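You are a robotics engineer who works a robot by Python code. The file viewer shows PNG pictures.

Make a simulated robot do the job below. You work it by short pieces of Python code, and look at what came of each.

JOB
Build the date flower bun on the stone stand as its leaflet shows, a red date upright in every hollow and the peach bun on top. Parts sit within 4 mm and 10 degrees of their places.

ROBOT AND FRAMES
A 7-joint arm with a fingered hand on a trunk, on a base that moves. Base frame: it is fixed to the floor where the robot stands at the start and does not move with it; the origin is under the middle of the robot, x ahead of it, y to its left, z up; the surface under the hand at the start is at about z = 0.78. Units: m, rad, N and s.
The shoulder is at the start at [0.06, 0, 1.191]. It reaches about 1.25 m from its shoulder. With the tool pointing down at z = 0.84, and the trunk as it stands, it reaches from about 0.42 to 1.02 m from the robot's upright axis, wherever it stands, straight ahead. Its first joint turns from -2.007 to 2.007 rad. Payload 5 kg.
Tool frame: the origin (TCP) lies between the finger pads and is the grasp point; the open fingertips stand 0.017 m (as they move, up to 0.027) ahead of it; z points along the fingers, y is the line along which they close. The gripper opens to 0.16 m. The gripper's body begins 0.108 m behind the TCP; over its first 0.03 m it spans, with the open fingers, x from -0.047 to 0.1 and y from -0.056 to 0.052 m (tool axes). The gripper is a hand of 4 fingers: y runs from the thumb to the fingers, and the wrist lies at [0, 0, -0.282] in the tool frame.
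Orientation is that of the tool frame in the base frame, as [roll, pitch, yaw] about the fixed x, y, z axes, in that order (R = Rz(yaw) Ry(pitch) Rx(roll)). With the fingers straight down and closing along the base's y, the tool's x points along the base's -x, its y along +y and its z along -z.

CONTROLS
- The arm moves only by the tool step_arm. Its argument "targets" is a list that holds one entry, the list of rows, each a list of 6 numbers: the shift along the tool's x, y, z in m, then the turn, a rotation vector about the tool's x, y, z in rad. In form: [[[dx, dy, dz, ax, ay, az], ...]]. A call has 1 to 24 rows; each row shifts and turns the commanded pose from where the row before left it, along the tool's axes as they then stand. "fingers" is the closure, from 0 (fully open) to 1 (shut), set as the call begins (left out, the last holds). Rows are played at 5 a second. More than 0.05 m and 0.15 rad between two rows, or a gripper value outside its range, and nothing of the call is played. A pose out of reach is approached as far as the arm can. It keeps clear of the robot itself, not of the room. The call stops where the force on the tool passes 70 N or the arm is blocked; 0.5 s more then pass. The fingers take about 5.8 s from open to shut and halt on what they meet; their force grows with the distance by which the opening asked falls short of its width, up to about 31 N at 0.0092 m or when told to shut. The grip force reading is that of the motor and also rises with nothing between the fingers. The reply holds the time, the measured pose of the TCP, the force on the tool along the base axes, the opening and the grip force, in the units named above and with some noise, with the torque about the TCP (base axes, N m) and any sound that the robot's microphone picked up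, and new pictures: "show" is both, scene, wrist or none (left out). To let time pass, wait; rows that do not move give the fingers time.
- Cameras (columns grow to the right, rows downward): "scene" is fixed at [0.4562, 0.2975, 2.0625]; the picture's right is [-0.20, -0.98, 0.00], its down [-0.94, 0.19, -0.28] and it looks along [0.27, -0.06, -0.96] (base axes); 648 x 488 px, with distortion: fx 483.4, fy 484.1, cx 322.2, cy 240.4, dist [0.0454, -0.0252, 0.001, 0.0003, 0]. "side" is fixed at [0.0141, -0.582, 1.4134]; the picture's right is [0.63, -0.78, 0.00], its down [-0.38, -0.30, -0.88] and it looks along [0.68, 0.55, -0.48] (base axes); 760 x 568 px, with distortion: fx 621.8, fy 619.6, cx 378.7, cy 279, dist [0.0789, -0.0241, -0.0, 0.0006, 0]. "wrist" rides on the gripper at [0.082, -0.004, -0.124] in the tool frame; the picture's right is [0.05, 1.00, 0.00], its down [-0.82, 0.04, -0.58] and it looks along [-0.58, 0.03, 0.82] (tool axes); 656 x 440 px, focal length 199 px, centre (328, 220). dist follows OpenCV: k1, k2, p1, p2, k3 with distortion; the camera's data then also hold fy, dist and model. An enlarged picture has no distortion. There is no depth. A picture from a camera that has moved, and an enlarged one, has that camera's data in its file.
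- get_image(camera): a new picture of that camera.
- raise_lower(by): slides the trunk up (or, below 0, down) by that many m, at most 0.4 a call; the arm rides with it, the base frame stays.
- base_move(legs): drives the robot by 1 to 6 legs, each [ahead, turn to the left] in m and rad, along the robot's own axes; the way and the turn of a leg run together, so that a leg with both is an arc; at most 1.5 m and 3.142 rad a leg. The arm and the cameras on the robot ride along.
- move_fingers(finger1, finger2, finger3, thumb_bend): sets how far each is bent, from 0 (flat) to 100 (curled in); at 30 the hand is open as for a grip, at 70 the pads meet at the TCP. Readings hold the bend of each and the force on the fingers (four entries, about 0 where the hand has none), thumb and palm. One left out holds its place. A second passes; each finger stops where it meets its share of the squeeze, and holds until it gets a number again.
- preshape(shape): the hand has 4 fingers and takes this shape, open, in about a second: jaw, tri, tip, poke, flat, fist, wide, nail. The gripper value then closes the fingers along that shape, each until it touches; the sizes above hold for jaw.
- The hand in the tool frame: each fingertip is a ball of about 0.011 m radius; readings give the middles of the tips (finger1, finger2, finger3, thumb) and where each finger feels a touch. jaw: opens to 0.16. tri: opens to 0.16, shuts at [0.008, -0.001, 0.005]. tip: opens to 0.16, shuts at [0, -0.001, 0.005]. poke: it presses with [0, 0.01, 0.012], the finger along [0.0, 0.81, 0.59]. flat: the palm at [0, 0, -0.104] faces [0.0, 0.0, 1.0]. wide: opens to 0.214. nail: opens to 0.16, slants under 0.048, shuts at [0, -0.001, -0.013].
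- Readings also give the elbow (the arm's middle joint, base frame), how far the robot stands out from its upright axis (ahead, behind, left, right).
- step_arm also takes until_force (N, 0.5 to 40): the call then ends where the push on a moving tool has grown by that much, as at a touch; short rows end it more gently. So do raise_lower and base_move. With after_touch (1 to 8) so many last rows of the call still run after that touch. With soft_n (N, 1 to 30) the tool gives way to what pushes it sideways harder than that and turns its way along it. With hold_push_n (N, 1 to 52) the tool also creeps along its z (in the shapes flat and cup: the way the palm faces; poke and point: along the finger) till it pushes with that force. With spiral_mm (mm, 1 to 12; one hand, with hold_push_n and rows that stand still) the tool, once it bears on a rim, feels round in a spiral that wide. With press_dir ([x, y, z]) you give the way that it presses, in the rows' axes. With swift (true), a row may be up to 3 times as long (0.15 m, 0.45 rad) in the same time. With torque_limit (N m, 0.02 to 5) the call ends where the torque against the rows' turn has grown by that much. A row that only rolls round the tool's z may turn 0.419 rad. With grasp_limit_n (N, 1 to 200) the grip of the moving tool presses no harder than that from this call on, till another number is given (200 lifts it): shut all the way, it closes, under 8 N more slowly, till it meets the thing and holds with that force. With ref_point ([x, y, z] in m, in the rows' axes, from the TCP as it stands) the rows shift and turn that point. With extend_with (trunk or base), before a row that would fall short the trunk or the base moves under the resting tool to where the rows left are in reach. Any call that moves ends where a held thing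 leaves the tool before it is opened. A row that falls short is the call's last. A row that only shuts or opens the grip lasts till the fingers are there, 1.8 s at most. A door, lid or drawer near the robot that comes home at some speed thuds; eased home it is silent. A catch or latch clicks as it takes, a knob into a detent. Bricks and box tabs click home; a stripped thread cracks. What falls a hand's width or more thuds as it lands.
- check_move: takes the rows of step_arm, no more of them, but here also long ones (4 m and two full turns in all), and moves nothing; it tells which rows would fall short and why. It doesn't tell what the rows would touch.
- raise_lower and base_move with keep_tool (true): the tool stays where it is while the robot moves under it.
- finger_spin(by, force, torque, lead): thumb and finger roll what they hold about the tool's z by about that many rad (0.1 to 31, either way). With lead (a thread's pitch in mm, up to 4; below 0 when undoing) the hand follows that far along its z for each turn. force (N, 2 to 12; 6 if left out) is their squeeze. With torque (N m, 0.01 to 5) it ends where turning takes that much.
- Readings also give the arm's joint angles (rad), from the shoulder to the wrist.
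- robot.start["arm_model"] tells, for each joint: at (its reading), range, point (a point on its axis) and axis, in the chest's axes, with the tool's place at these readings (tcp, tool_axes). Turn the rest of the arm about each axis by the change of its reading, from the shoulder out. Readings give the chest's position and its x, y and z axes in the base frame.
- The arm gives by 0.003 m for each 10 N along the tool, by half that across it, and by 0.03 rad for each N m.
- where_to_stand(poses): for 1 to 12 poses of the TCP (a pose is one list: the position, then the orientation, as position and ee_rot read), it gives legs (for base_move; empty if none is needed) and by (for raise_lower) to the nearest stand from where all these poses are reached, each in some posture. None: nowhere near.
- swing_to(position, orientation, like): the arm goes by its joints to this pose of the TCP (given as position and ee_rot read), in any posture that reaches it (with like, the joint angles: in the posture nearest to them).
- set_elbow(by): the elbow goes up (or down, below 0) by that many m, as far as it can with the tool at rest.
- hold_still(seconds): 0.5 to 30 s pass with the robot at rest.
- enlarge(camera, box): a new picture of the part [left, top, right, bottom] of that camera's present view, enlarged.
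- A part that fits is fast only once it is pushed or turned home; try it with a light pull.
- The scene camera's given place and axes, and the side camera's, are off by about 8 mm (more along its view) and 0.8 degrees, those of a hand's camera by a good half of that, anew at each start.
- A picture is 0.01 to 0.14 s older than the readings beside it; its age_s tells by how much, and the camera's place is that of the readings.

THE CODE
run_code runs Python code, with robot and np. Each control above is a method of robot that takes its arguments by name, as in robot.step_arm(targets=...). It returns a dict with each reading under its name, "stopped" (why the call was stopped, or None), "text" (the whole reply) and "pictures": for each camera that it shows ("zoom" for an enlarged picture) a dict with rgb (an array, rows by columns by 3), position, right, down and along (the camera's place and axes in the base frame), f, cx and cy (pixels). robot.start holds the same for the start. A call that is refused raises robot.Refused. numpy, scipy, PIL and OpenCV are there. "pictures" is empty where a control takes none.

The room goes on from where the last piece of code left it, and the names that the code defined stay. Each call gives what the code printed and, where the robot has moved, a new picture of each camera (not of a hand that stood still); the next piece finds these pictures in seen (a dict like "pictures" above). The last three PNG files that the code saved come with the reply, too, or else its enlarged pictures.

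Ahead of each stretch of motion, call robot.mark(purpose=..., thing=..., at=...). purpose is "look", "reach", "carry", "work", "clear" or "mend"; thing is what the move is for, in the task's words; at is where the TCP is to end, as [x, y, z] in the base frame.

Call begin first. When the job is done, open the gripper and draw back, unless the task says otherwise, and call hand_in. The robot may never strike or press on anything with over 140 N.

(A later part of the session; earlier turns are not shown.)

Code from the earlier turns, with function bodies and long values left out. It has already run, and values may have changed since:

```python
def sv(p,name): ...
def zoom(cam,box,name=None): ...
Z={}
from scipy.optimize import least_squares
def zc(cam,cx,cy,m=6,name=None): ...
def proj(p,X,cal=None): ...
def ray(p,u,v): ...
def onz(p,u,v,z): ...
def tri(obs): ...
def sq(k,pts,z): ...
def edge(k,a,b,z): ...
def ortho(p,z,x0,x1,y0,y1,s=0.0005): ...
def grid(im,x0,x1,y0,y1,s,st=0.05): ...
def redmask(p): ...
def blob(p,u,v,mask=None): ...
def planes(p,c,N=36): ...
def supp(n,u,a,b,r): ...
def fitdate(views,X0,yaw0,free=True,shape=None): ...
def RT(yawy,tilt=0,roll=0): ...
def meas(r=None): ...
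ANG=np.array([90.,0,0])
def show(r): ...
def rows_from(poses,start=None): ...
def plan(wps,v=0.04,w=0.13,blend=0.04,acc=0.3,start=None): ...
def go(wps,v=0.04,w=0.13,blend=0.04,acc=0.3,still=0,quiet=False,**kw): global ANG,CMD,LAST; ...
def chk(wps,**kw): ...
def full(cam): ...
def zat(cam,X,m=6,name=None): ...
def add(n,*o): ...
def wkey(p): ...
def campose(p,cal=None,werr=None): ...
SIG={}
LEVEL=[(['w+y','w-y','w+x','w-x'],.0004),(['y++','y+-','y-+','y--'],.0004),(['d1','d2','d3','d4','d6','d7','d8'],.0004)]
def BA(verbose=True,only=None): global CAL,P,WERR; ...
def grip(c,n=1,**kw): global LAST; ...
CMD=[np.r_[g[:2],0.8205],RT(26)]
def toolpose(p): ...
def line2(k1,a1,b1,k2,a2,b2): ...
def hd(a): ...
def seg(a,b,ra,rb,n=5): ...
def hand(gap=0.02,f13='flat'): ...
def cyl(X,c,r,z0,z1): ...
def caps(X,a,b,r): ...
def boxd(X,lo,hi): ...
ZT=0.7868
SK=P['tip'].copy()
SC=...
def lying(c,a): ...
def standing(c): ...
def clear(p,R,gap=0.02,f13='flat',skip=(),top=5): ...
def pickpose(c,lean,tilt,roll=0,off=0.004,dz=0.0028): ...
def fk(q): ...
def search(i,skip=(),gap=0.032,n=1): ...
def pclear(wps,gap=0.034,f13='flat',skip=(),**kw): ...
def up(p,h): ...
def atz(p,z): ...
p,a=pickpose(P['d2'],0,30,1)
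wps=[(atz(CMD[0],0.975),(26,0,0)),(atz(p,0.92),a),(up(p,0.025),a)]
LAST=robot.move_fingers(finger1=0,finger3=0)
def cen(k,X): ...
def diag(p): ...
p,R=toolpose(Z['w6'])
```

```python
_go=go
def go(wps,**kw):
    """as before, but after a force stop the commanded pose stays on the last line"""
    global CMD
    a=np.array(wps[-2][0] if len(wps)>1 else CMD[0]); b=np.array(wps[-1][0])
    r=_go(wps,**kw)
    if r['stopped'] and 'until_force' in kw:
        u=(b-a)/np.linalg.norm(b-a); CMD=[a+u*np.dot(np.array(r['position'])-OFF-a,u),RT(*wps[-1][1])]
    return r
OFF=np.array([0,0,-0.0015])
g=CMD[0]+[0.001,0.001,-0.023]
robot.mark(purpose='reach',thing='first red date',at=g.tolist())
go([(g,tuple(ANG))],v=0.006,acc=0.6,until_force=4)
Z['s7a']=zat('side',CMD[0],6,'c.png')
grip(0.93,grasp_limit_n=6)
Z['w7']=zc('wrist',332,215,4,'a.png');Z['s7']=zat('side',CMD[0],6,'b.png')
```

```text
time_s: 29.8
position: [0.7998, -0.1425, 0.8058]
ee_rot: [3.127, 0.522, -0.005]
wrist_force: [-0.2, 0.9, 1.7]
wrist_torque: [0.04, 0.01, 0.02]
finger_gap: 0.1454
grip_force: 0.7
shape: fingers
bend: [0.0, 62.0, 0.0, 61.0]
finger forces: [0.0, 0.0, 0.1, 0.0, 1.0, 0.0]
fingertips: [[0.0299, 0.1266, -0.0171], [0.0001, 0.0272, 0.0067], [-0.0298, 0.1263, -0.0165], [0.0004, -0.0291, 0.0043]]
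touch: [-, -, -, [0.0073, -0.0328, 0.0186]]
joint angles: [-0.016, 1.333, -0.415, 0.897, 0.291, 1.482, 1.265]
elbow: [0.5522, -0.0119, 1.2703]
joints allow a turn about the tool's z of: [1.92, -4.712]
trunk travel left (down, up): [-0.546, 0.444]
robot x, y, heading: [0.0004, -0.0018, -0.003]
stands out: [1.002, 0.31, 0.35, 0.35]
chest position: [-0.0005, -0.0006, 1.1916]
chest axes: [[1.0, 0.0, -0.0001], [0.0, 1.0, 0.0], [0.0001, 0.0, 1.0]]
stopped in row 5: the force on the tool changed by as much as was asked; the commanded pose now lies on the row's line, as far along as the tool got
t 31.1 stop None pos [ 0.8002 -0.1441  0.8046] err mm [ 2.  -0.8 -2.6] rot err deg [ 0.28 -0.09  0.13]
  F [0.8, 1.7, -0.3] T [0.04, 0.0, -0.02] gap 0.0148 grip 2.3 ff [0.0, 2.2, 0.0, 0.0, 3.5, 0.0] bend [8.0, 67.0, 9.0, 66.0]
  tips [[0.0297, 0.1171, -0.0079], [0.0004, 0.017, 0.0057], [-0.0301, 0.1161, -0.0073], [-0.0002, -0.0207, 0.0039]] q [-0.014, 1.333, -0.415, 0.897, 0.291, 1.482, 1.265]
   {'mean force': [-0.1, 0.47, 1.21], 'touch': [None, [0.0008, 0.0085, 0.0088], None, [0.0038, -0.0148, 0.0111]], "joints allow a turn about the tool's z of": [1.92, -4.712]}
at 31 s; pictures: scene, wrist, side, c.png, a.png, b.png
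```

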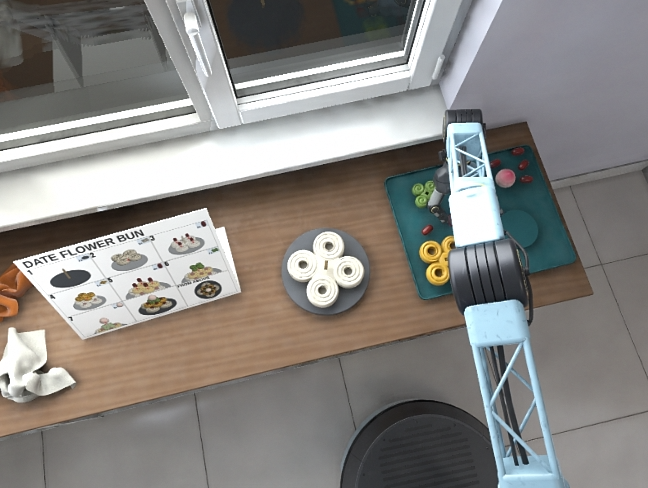

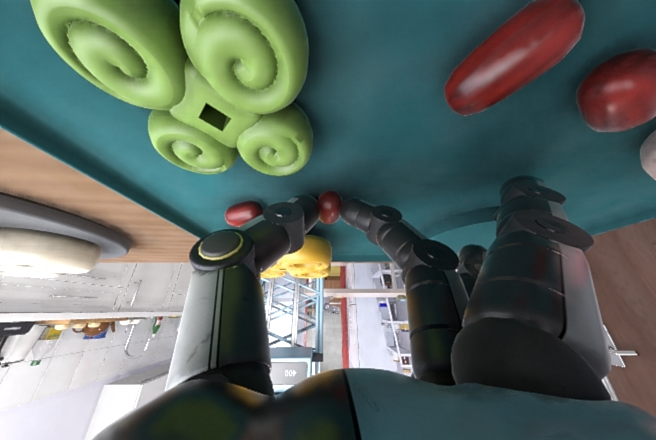

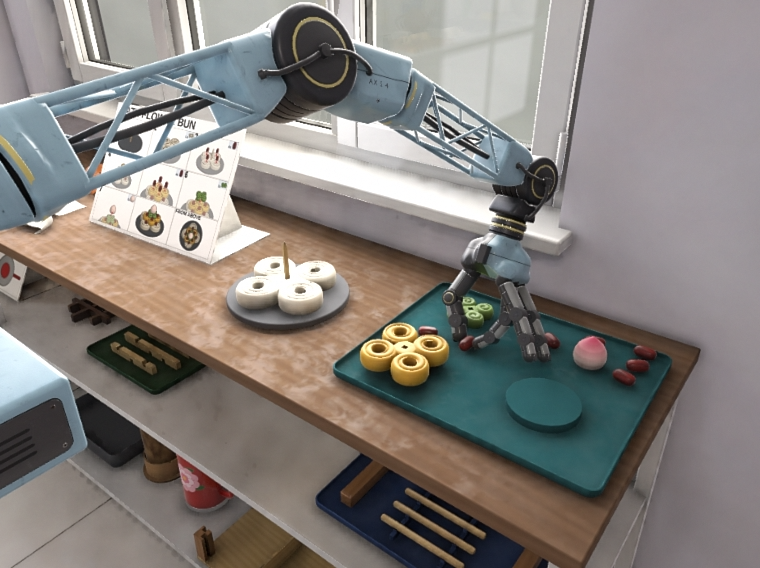

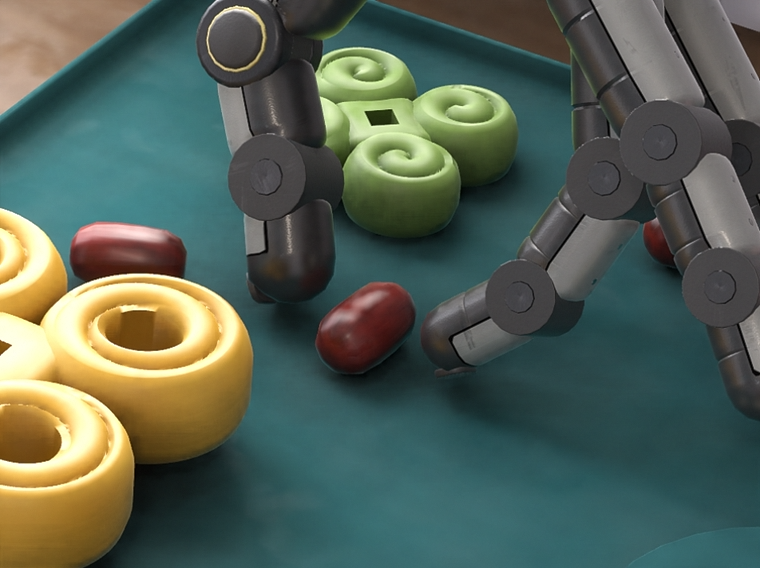

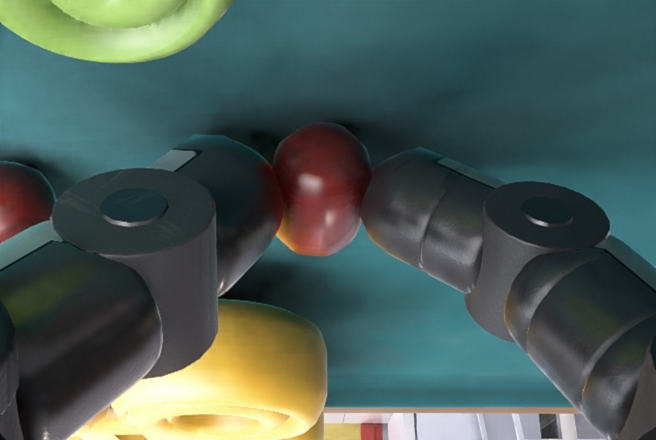

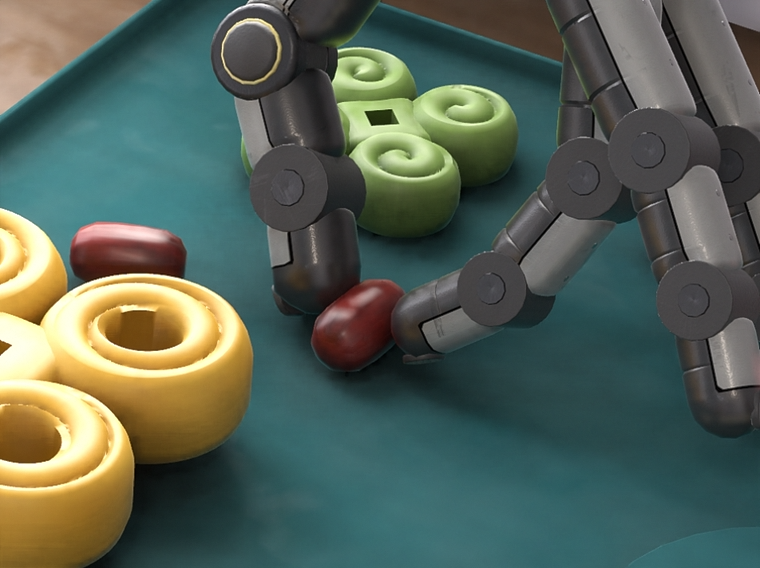

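```python
p,R=toolpose(Z['w7']);c=tri([('w7',321,189),('s7',358,325.5)]);print(c,p,CMD[0])
CT=CMD[1].T@(c-CMD[0]);print('date in tool',CT,R.T@(c-p))
def placepose(h,a,hgt):
    """hgt: date's lower end above the hollow's mouth"""
    return up(h,0.0175+hgt)-RT(*a)@CT
SC.pop('d2')
a=(-90,-60,0);H=P['H162'].copy();q=placepose(H,a,0.010)
wps=[(atz(CMD[0],0.90),tuple(ANG)),(up(q,0.05),a),(q,a)]
pclear(wps,gap=0.02,f13='27');chk(wps)
robot.mark(purpose='carry',thing='first red date',at=placepose(H,a,-0.009).tolist())
go(wps,blend=0.05,still=1)
Z['w8']=zc('wrist',332,215,4,'a.png');Z['s8']=zat('side',up(H,0.02),6,'b.png');Z['c8']=zat('scene',up(H,0.02),6,'c.png')
print(proj(Z['w8'],H))
```

```text
[ 0.7899 -0.141   0.7957] [ 0.7992 -0.1413  0.8068] [ 0.7982 -0.1433  0.8072]
date in tool [-0.0015 -0.0025  0.0141] [-0.0026 -0.0005  0.0142]
[(1.6, 'f1', 'tray'), (8.6, 'f1', 'table'), (13.4, 'f3', 'white'), (14.4, 'f2tip', 'tray'), (14.5, 'thtip', 'tray'), (20.2, 'th', 'tray'), (21.1, 'f2', 'tray'), (21.1, 'f2tip', 'white')]
18 every row is in reach
fingertips at the last pose, as now bent (base frame): [[0.661, 0.127, 0.893], [0.658, 0.227, 0.86], [0.631, 0.128, 0.84], [0.656, 0.265, 0.861]]
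time_s: 32.5
position: [0.7951, -0.1271, 0.8857]
ee_rot: [3.121, 0.46, -0.01]
wrist_force: [-0.2, -0.5, -0.4]
wrist_torque: [0.01, -0.01, -0.02]
finger_gap: 0.0101
grip_force: 0.1
shape: tip
bend: [0.0, 67.0, 1.0, 68.0]
finger forces: [0.1, 0.0, 0.0, 0.0, 0.0, 0.0]
fingertips: [[0.0309, 0.1246, -0.015], [0.0002, 0.0159, 0.0066], [-0.0301, 0.125, -0.0144], [0.0, -0.0175, 0.0043]]
joint angles: [-0.08, 1.166, -0.463, 1.072, 0.314, 1.431, 1.239]
elbow: [0.5333, 0.0173, 1.3506]
joints allow a turn about the tool's z of: [2.094, -4.887]
trunk travel left (down, up): [-0.546, 0.444]
robot x, y, heading: [0.0004, -0.0018, -0.003]
stands out: [0.982, 0.31, 0.35, 0.35]
chest position: [-0.0007, -0.0003, 1.1917]
chest axes: [[1.0, 0.0, 0.0001], [0.0, 1.0, -0.0003], [-0.0001, 0.0003, 1.0]]
stopped in row 4: the held thing left the tool; the commanded pose is now the measured one
[-774.2964  236.8538]
at 33 s; pictures: scene, wrist, side, a.png, b.png, c.png
```

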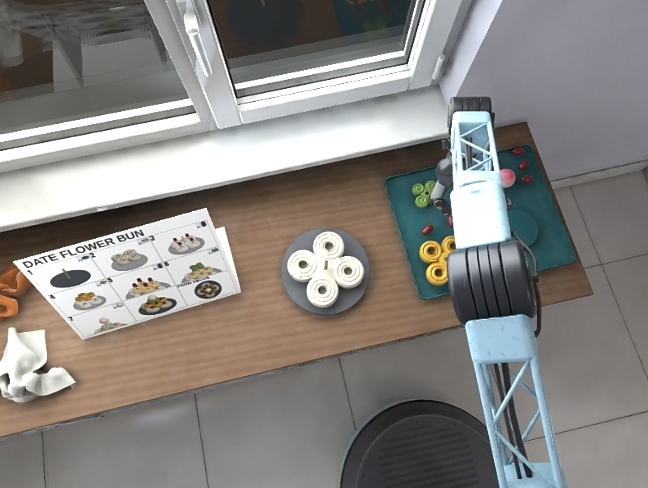

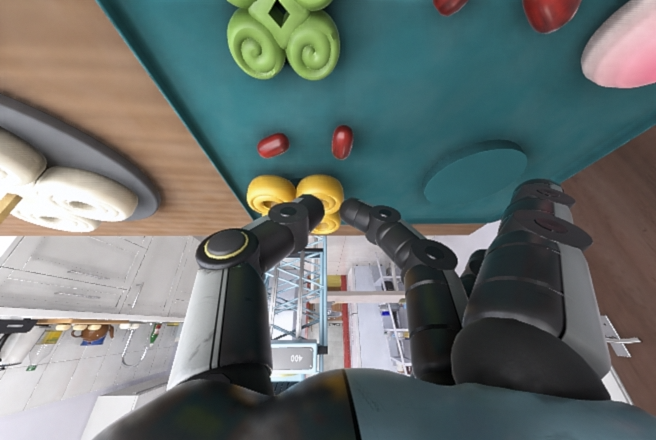

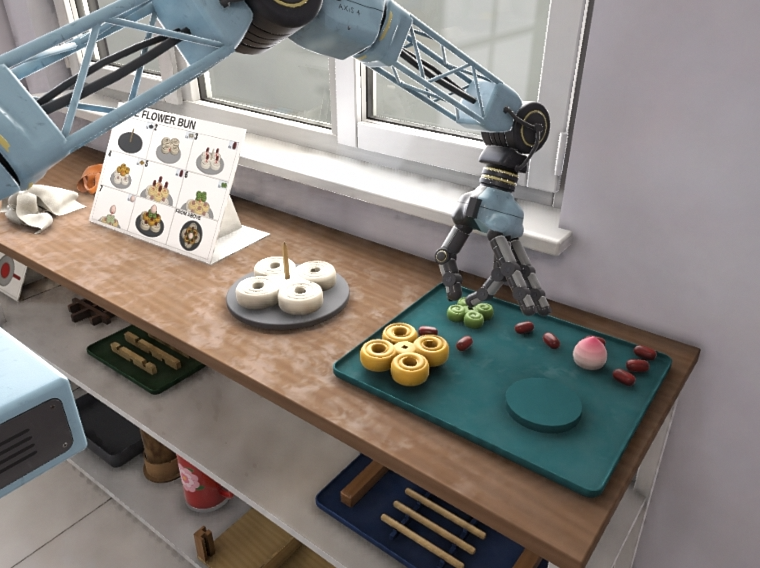

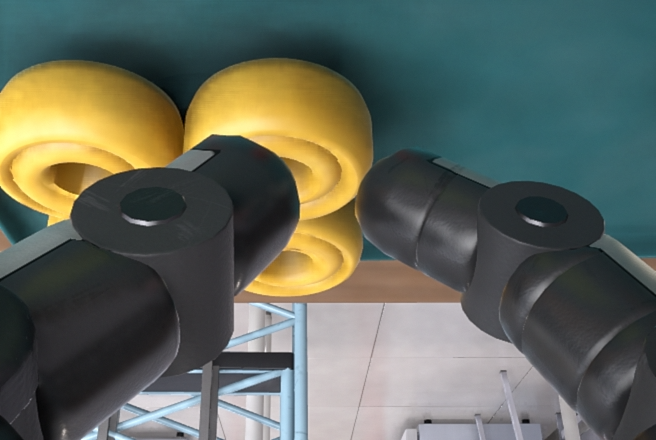

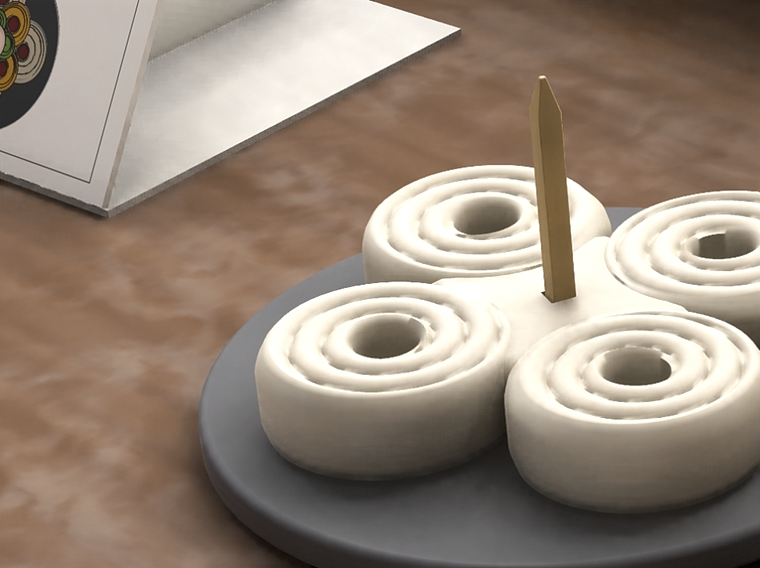

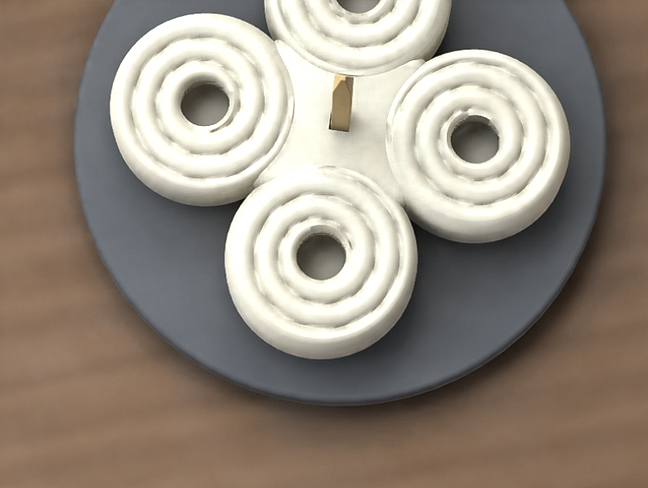

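```python
ANG=np.array([-90.,26.3,1])
Z['w9']=zat('wrist',[0.787,-0.14,0.796],5);Z['s9']=zat('side',[0.787,-0.14,0.796],6)
SH=(0.0085,0.0007,0.009)
x=fitdate(['w9','s9'],np.array([0.787,-0.14,0.796]),0,free=False,shape=SH)
c=x[:3];yaw=np.degrees(x[3])-90
a=(yaw,0,0);g=atz(c,0.812)+0.001*RT(*a)[:,1]
robot.mark(purpose='mend',thing='first red date',at=atz(g,0.795).tolist())
LAST=robot.preshape(shape='nail');show(LAST)
go([(atz(g,0.85),a),(g,a)],v=0.006,w=0.04,blend=0.02,acc=0.4,fingers=0.81,still=2)
Z['w10']=zc('wrist',332,215,2.5,'a.png');Z['s10']=zat('side',CMD[0],6,'b.png')
```

```text
[ 0.7848 -0.1391  0.7985] yaw 1.0 L 34.0 D 20.0 r 9.0 rms 0.60 [-0.12, 0.29]
t 33.9 stop None pos [ 0.7952 -0.1274  0.8853] err mm [ 0.1 -0.3 -0.4] rot err deg [0. 0. 0.]
  F [0.5, 0.5, -0.3] T [-0.02, 0.01, 0.0] gap 0.1591 grip 0.1 ff [0.1, 0.0, 0.0, 0.0, 0.0, 0.1] bend [1.0, 32.0, 1.0, 31.0]
  tips [[0.0309, 0.1246, -0.015], [-0.0003, 0.0862, 0.0083], [-0.0301, 0.125, -0.0144], [0.0002, -0.0872, 0.008]] q [-0.08, 1.166, -0.463, 1.072, 0.314, 1.431, 1.241]
rows 20
t 38.2 stop None pos [ 0.7842 -0.1411  0.8123] err mm [-0.6 -1.   0.3] rot err deg [ 0.03  0.17 -0.11]
  F [0.5, 0.0, 0.3] T [0.01, -0.01, 0.01] gap 0.0306 grip 0.1 ff [0.0, 0.1, 0.0, 0.0, 0.0, 0.1] bend [2.0, 68.0, 1.0, 53.0]
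  tips [[0.0299, 0.1233, -0.0131], [0.0, 0.0269, -0.0117], [-0.0301, 0.125, -0.0144], [0.0, -0.0289, -0.0147]] q [-0.049, 0.995, -0.356, 1.557, 0.48, 0.679, 1.018]
   {'mean force': [-0.07, -0.14, -0.33], "joints allow a turn about the tool's z of": [2.443, -5.061]}
at 38 s; pictures: scene, wrist, side, a.png, b.png
```

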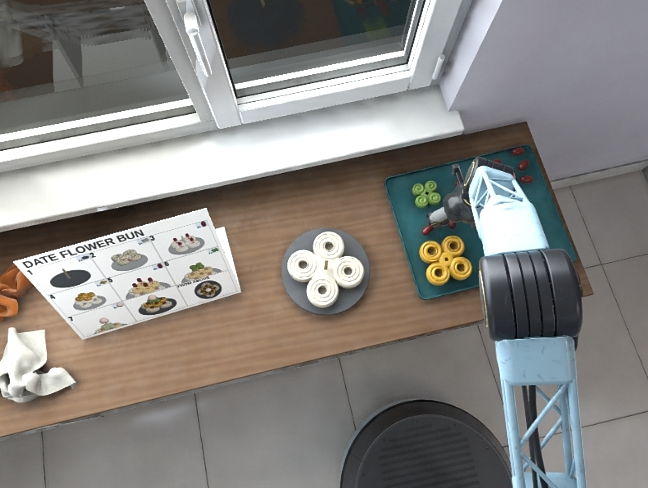

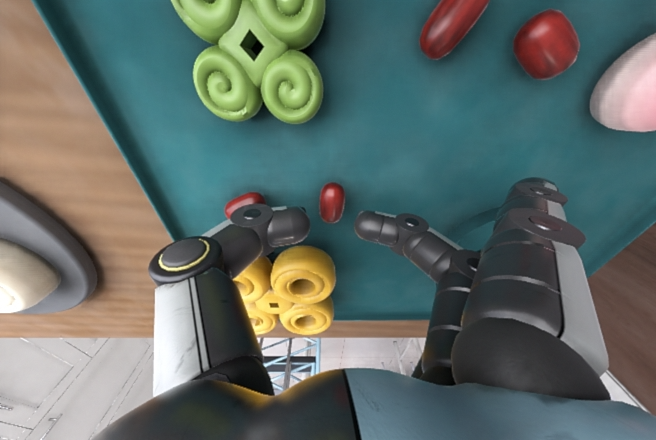

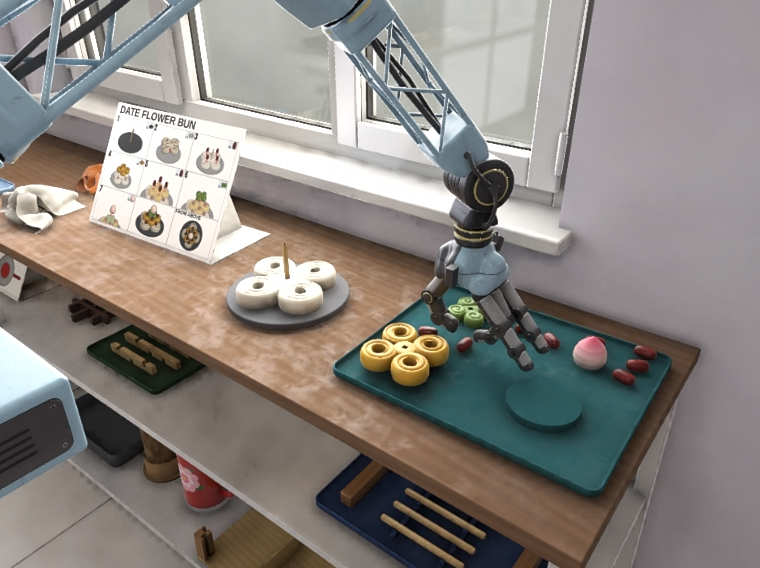

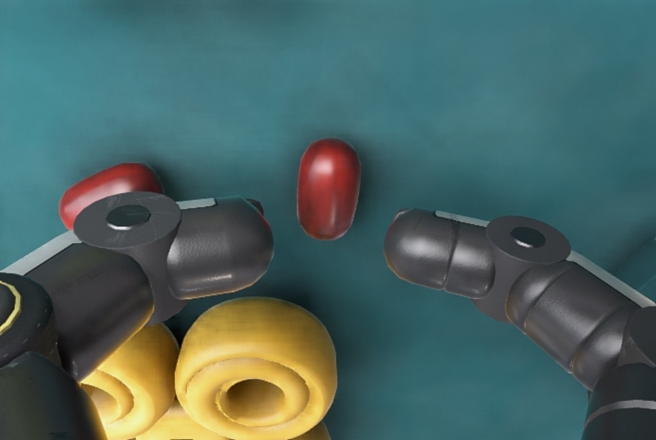

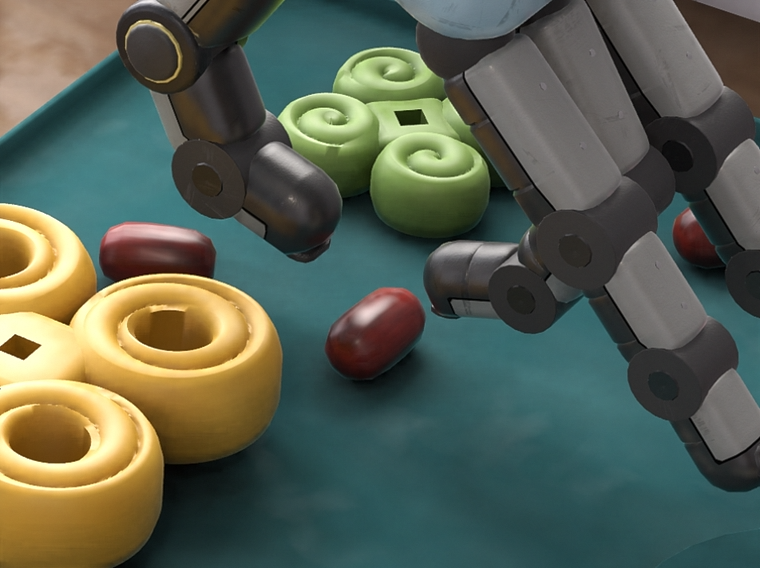

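```python
p,R=toolpose(Z['w10'])
def ontool(k,u,v,x,p,R):
    o,d=ray(Z[k],u,v);o=R.T@(o-p);d=R.T@d;return o+d*(x-o[0])/d[0]
print('thDIP',ontool('w10',128,216,.013,p,R),ontool('s10',206,180,-.013,p,R),'thPIP',ontool('s10',152,50,-.015,p,R),'f2DIP',ontool('w10',528,237,.012,p,R),ontool('s10',520,299,-.012,p,R))
x=fitdate(['w10','s10'],np.array([0.785,-0.139,0.796]),0,free=False,shape=SH)
print('tcp by picture',p,'cmd',CMD[0])
c=x[:3];a=(np.degrees(x[3])-90,0,1.5)
g=atz(c,0.826)+0.001*RT(*a)[:,1]+0.001*RT(*a)[:,0]
robot.mark(purpose='mend',thing='first red date',at=atz(g,0.806).tolist())
go([(atz(g,0.842),a)],v=0.015,quiet=True)
LAST=robot.preshape(shape='tip')
go([(g,a)],v=0.001,acc=0.5,fingers=0.81,still=4)
Z['w11']=zc('wrist',332,205,4,'a.png');Z['s11']=zat('side',up(CMD[0],-0.01),6,'b.png')
x=fitdate(['w11','s11'],c,0,free=False,shape=SH);p,R=toolpose(Z['w11']);print(p,'date in tool',R.T@(x[:3]-p))
```

```text
thDIP [ 0.013  -0.0509 -0.0217] [-0.013  -0.0504 -0.0217] thPIP [-0.015  -0.0694 -0.0591] f2DIP [ 0.012   0.0495 -0.0236] [-0.012   0.0515 -0.0231]
[ 0.7829 -0.1411  0.7974] yaw 0.3 L 34.0 D 20.0 r 9.0 rms 0.33 [0.07, 0.18]
tcp by picture [ 0.7828 -0.1404  0.8134] cmd [ 0.7848 -0.1401  0.812 ]
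rows 21
t 47.7 stop None pos [ 0.7836 -0.1439  0.8266] err mm [-0.3 -1.8  0.6] rot err deg [ 0.26 -0.17  0.29]
  F [-0.1, -0.7, -0.2] T [-0.01, 0.02, 0.0] gap 0.0317 grip 0.1 ff [0.0, 0.1, 0.1, 0.1, 0.0, 0.0] bend [2.0, 63.0, 1.0, 62.0]
  tips [[0.0295, 0.1242, -0.0145], [0.0005, 0.0257, 0.0058], [-0.0301, 0.125, -0.0144], [0.0002, -0.0276, 0.0036]] q [-0.068, 0.974, -0.377, 1.571, 0.466, 0.681, 1.037]
   {'mean force': [-0.07, 0.29, 0.16], "joints allow a turn about the tool's z of": [2.443, -5.061]}
[ 0.7829 -0.1406  0.7972] yaw 0.7 L 34.0 D 20.0 r 9.0 rms 0.62 [0.21, 0.18]
[ 0.7807 -0.1427  0.8262] date in tool [ 0.0022 -0.0028  0.0289]
at 48 s; pictures: scene, wrist, side, a.png, b.png
```

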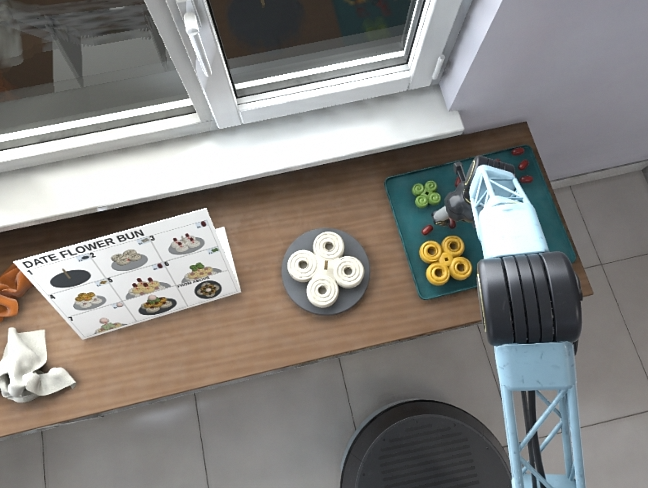

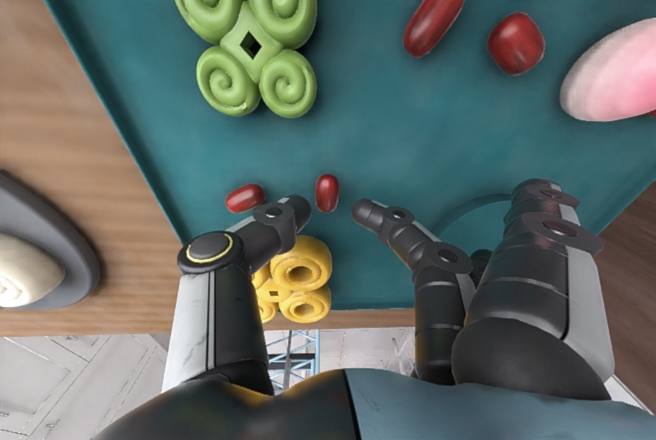

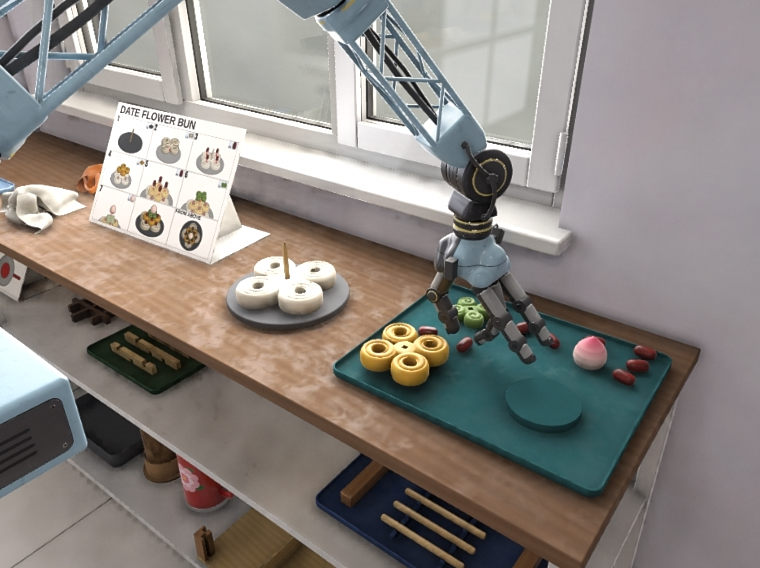

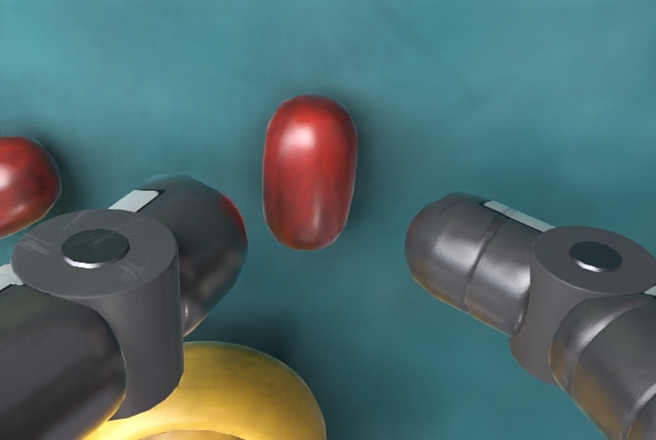

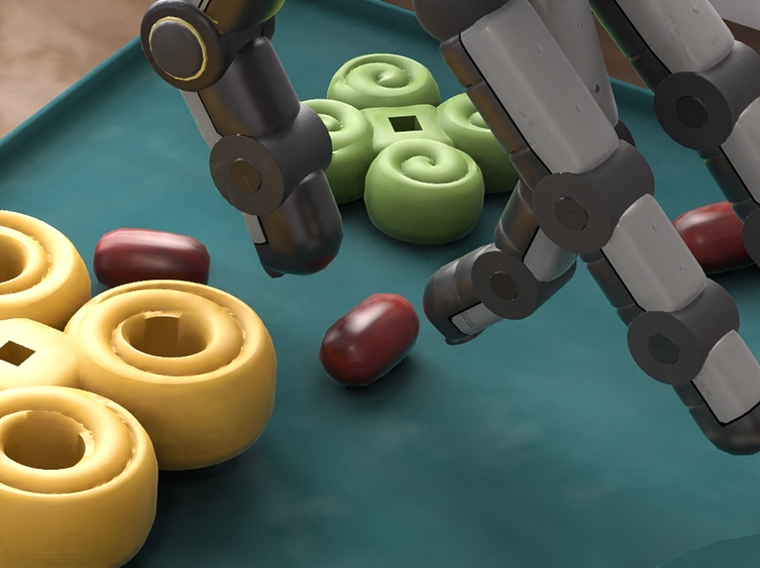

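```python
ZD=0.7964
def fitw(k,X0,yaw0,z=None):
    """lying date from one picture, height known"""
    z=ZD if z is None else z
    p=Z[k];PL=planes(p,blob(p,*proj(p,X0)))
    def res(x): return (PL[:,:3]@[x[0],x[1],z]+supp(PL[:,:3],hd(x[2]),*SH)+x[3]-PL[:,3])*1000
    s=least_squares(res,[X0[0],X0[1],yaw0,0],x_scale=[.001,.001,3,.001],loss='soft_l1',f_scale=.3)
    X=np.r_[s.x[:2],z];print(k,X,'yaw %.1f'%s.x[2],'grow %.2f rms %.2f'%(s.x[3]*1000,s.fun.std()))
    if p['cam']=='wrist':
        q,R=toolpose(p);print('  from tcp',X-q,'tool',R.T@(X-q),'tcp-cmd',q-CMD[0]);return X-q,s.x[2]
    return X,s.x[2]
d,yw=fitw('w11',c,0)
R=CMD[1];g=CMD[0]+d-R@[-0.0005,-0.0015,0.009];g[2]=0.802;print(g-CMD[0])
go([(atz(g,0.816),a),(g,a)],v=0.005,blend=0.003,acc=0.7,until_force=3)
Z['s12a']=zat('side',up(CMD[0],-0.005),9,'c.png')
r=grip(1.0,grasp_limit_n=5,hold_push_n=3);print(r['text'][-300:])
Z['w12']=zc('wrist',332,210,6,'a.png');Z['s12']=zat('side',up(CMD[0],-0.005),9,'b.png')
```

```text
w11 [ 0.7821 -0.1399  0.7964] yaw -0.2 grow -0.13 rms 0.13
  from tcp [ 0.0015  0.0028 -0.0298] tool [ 0.0014 -0.0035  0.0297] tcp-cmd [-0.0032 -0.0006  0.0002]
[ 0.002   0.0016 -0.024 ]
time_s: 49.7
position: [0.7869, -0.1411, 0.8047]
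ee_rot: [3.12, -0.003, 0.011]
wrist_force: [0.4, -0.5, 0.5]
wrist_torque: [0.02, -0.03, 0.0]
finger_gap: 0.0317
grip_force: 0.1
shape: tip
bend: [2.0, 63.0, 1.0, 62.0]
finger forces: [0.0, 0.0, 0.0, 0.0, 0.8, 0.0]
fingertips: [[0.0295, 0.1242, -0.0145], [0.0005, 0.0257, 0.0058], [-0.0301, 0.125, -0.0144], [0.0002, -0.0276, 0.0036]]
touch: [-, -, -, [-0.0019, -0.0315, 0.0192]]
joint angles: [-0.063, 1.011, -0.365, 1.553, 0.475, 0.661, 1.037]
elbow: [0.5037, 0.0111, 1.4235]
joints allow a turn about the tool's z of: [2.269, -5.061]
trunk travel left (down, up): [-0.546, 0.444]
robot x, y, heading: [0.0004, -0.0018, -0.003]
stands out: [0.893, 0.31, 0.35, 0.35]
chest position: [-0.0005, -0.0006, 1.1916]
chest axes: [[1.0, 0.0, -0.0001], [0.0, 1.0, 0.0], [0.0001, 0.0, 1.0]]
stopped in row 6: the force on the tool changed by as much as was asked; the commanded pose now lies on the row's line, as far along as the tool got
t 51.8 stop None pos [ 0.7869 -0.1408  0.8046] err mm [ 1.1 -0.3 -1.6] rot err deg [ 0.44 -0.17  0.29]
  F [-0.1, 1.8, 3.6] T [0.11, 0.03, 0.0] gap 0.0169 grip 4.9 ff [0.0, 3.1, 0.0, 0.2, 6.7, 0.1] bend [19.0, 67.0, 21.0, 65.0]
  tips [[0.0303, 0.1051, 0.0008], [-0.0001, 0.0164, 0.0064], [-0.0298, 0.1018, 0.0004], [-0.0001, -0.0217, 0.004]] q [-0.059, 1.011, -0.363, 1.553, 0.476, 0.661, 1.035]
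   {'touch': [None, [0.0004, 0.0093, 0.008], None, [-0.0007, -0.0171, 0.0136]], "joints allow a turn about the tool's z of": [2.269, -5.061]}
rn about the tool's z of: [2.269, -5.061]
trunk travel left (down, up): [-0.546, 0.444]
robot x, y, heading: [0.0004, -0.0018, -0.003]
stands out: [0.893, 0.31, 0.35, 0.35]
chest position: [-0.0007, -0.0004, 1.1917]
chest axes: [[1.0, 0.0001, 0.0001], [-0.0001, 1.0, -0.0001], [-0.0001, 0.0001, 1.0]]
at 52 s; pictures: scene, wrist, side, c.png, a.png, b.png
```

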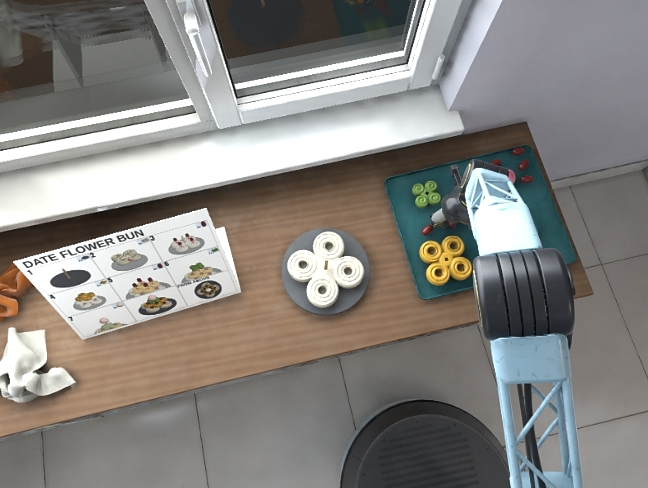

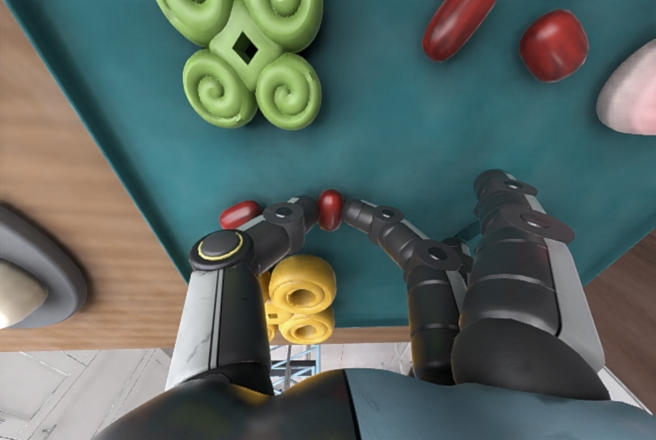

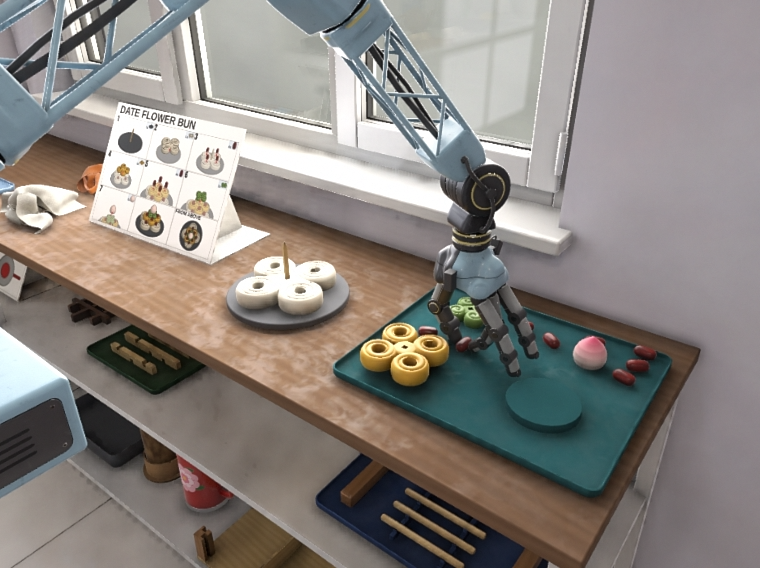

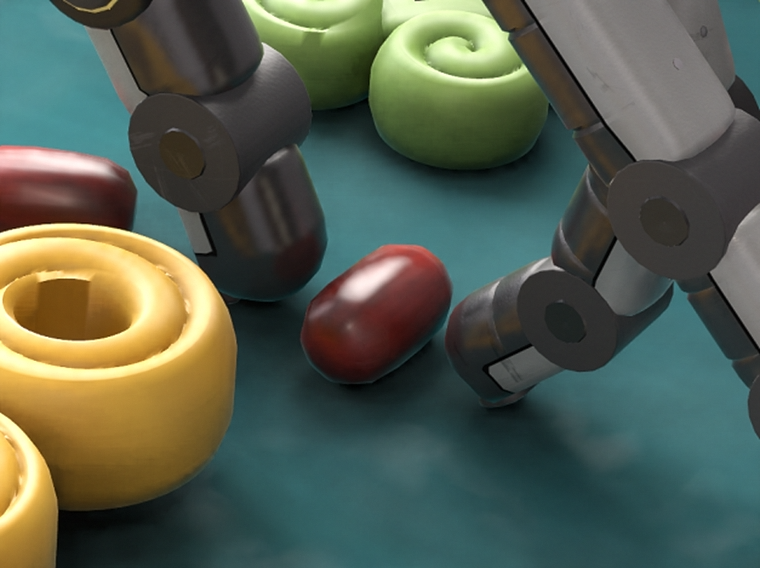

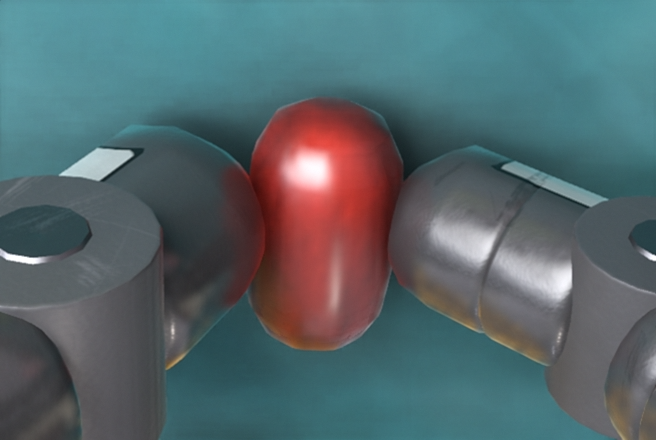

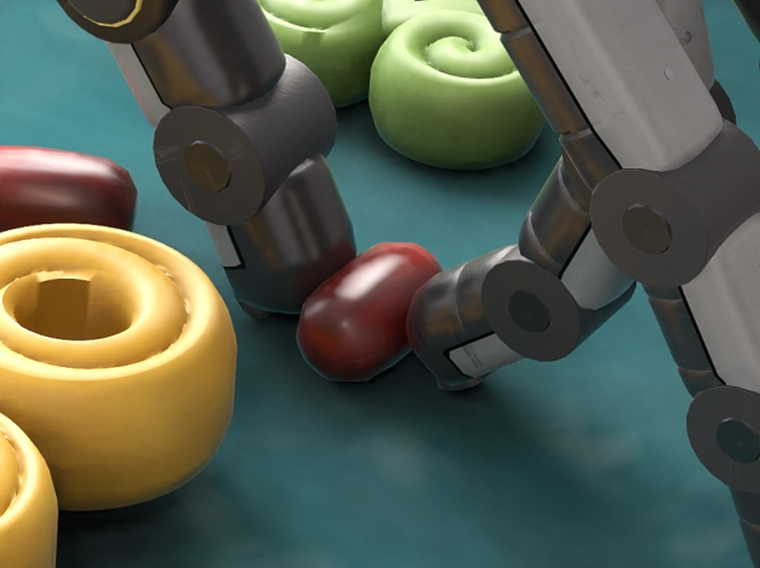

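```python
robot.mark(purpose='carry',thing='first red date',at=up(P['H162'],0.016).tolist())
go([(up(CMD[0],0.035),tuple(ANG))],v=0.008,acc=0.5)
Z['w13']=zc('wrist',332,210,6,'a.png');Z['s13']=zat('side',up(CMD[0],-0.005),9,'b.png');print(toolpose(Z['w13'])[0]-CMD[0])
```

```text
rows 6
t 53.5 stop None pos [ 0.7863 -0.1422  0.8381] err mm [ 0.5 -1.7 -3.1] rot err deg [ 0.21 -0.17  0.12]
  F [0.3, -0.7, -0.6] T [-0.02, 0.02, 0.0] gap 0.0166 grip 5.4 ff [0.0, 3.6, 0.1, 0.0, 3.8, 0.0] bend [22.0, 67.0, 23.0, 66.0]
  tips [[0.0306, 0.1015, 0.0013], [-0.0001, 0.0164, 0.0064], [-0.0303, 0.1003, 0.0018], [-0.0001, -0.0217, 0.004]] q [-0.073, 0.96, -0.382, 1.569, 0.459, 0.696, 1.045]
   {'touch': [None, [0.0001, 0.009, 0.0083], None, [0.0008, -0.0105, 0.0069]], "joints allow a turn about the tool's z of": [2.269, -5.061]}
[-0.001  -0.0004 -0.0029]
at 53 s; pictures: scene, wrist, side, a.png, b.png
```

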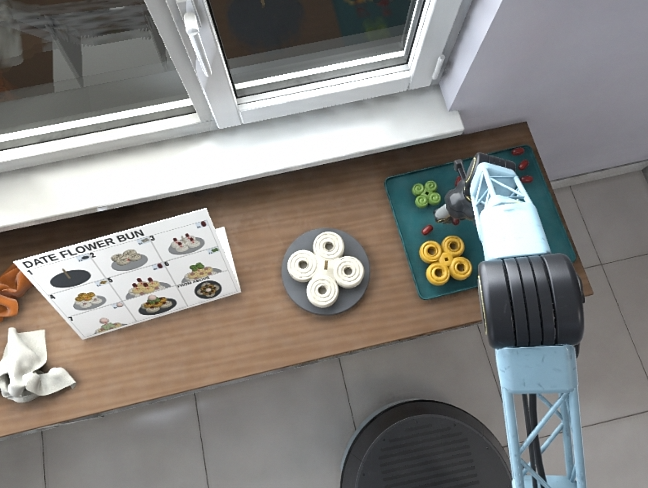

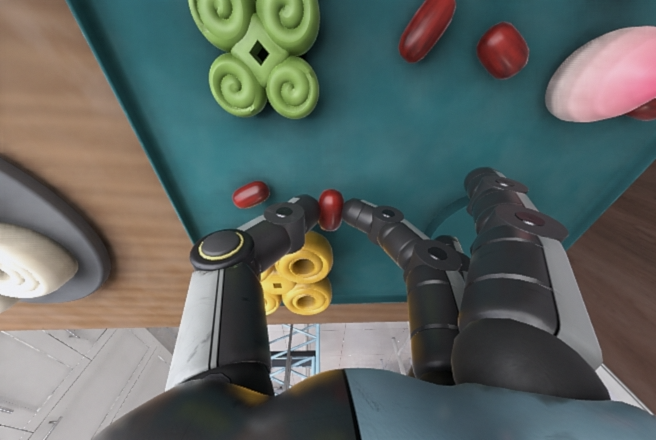

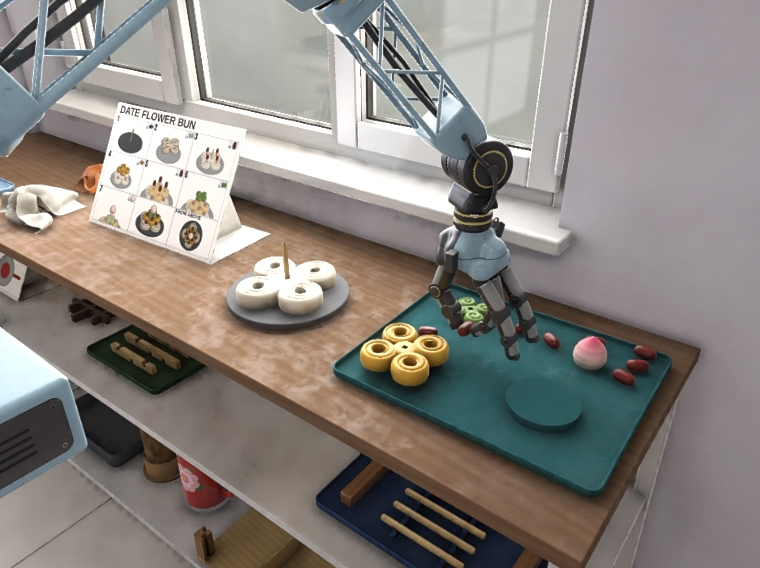

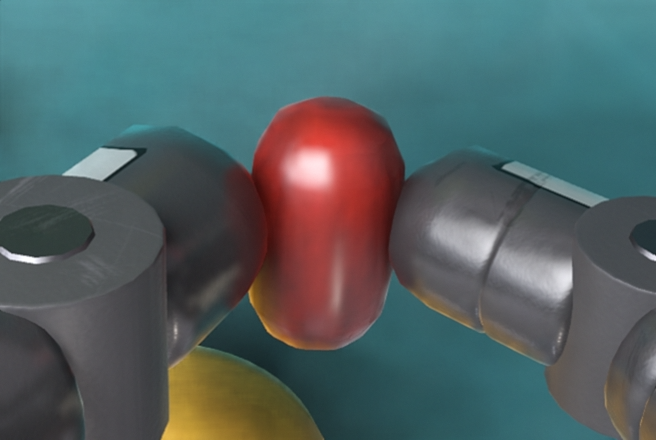

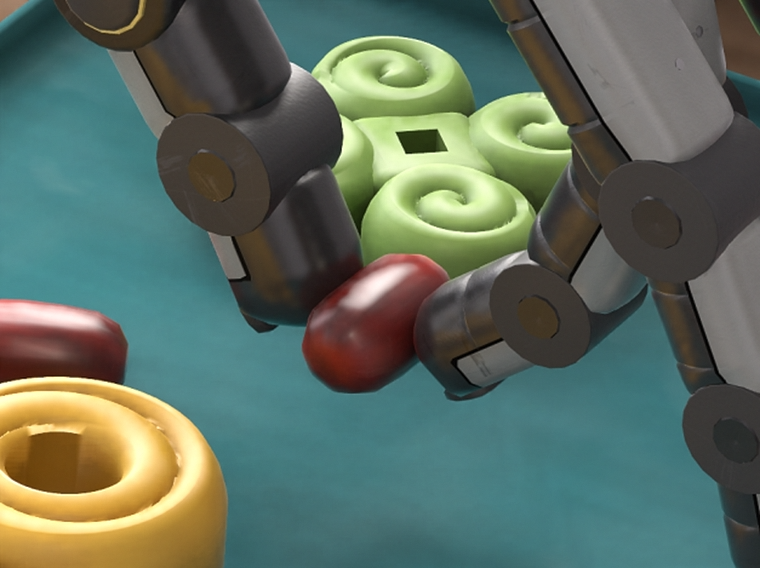

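```python
p,R=toolpose(Z['w13']);Z['w13f']=full('wrist')
print('thDIP',ontool('w13',45,232,.013,p,R),'thPIP',ontool('w13f',220,246,.015,p,R),'f2DIP',ontool('w13f',386,212,.012,p,R),ontool('s13',538,317,-.012,p,R),'f2PIP',ontool('w13f',438,253,.013,p,R))
def hand(gap=0.02,f13='flat'):
    h=gap/2+0.011; e=h-0.0195; H={}
    H['f2tip']=[[0,h-.002,0.006,.011]]+[[x,h-.006,.019,.001] for x in(-.007,.007)];H['thtip']=[[0,-h-.002,0.004,.0122]]+[[x,-h-.005,.018,.001] for x in(-.007,.007)]
    H['f2']=seg([0,h,.006],[0,.036+e*.8,-.010],.011,.0135)[2:]+seg([0,.036+e*.8,-.010],[0,.054+e*.5,-.045],.0135,.016)+seg([0,.054+e*.5,-.045],[0,.04,-.105],.016,.016)
    H['th']=seg([0,-h-.002,.004],[0,-.033-e*.8,-.02],.012,.0145)[2:]+seg([0,-.033-e*.8,-.02],[0,-.052-e*.5,-.055],.0145,.018)+seg([0,-.052-e*.5,-.055],[0,-.04,-.11],.018,.016)
    J={'flat':[(.124,-.014),(.112,-.036),(.085,-.067),(.04,-.105)],'27':[(.10,.002),(.095,-.023),(.077,-.059),(.04,-.105)],'40':[(.07,.007),(.075,-.019),(.07,-.058),(.04,-.105)]}[f13]
    rr=[.013,.0135,.016,.016]
    for nm,x in (('f1',.03),('f3',-.03)):
        H[nm]=sum([seg([x,*J[i]],[x,*J[i+1]],rr[i],rr[i+1]) for i in range(3)],[])
    H['body']=[[x,y,z,.022] for x in(-.027,0,.027) for y in(-.034,0,.032) for z in(-.128,-.15)]+[[-.052,0,-.16,.022]]
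    H['cam']=[[.086,-.004,-.129,.02],[.06,-.004,-.14,.012]]
    H['wrist']=[[0,0,-.19,.04],[0,0,-.23,.05],[0,0,-.282,.07]]
    return {k:np.array(v,float) for k,v in H.items()}
CT=np.array([-0.0005,-0.002,0.0098]);UT=np.array([1.,0,0])
def placepose(h,a,hgt):
    """hgt: lowest point of the date over the hollow's mouth; its lower end's middle stands on the hollow's axis"""
    return up(h,0.0097+hgt)-RT(*a)@(CT-0.0075*UT)
a=(-95,-72,0);H=P['H162'].copy();q=placepose(H,a,0.010)
print(clear(placepose(H,a,-0.005),RT(*a),0.017,'27',top=8))
wps=[(atz(CMD[0],0.90),tuple(ANG)),(up(q,0.06),a),(q,a)]
pclear(wps,gap=0.02,f13='27');chk(wps)
```

```text
thDIP [ 0.013  -0.0315 -0.0183] thPIP [ 0.015  -0.0564 -0.0536] f2DIP [ 0.012   0.0355 -0.0132] [-0.012   0.039  -0.0129] f2PIP [ 0.013   0.0526 -0.0522]
[(1.0, 'f2tip', 'white'), (1.1, 'thtip', 'white'), (2.9, 'f2', 'white'), (3.8, 'th', 'white'), (5.9, 'f3', 'stand'), (11.2, 'f3', 'white'), (21.1, 'f3', 'table'), (31.3, 'f1', 'white')]
[(11.7, 'f3', 'white'), (16.0, 'f2tip', 'white'), (16.1, 'thtip', 'white'), (17.9, 'f2', 'white'), (18.8, 'th', 'white'), (20.9, 'f3', 'stand'), (25.5, 'thtip', 'skewer'), (34.1, 'thtip', 'yellow')]
15 every row is in reach
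fingertips at the last pose, as now bent (base frame): [[0.657, 0.144, 0.882], [0.659, 0.228, 0.852], [0.639, 0.146, 0.825], [0.661, 0.266, 0.853]]
at 53 s; pictures: scene, wrist, side
```

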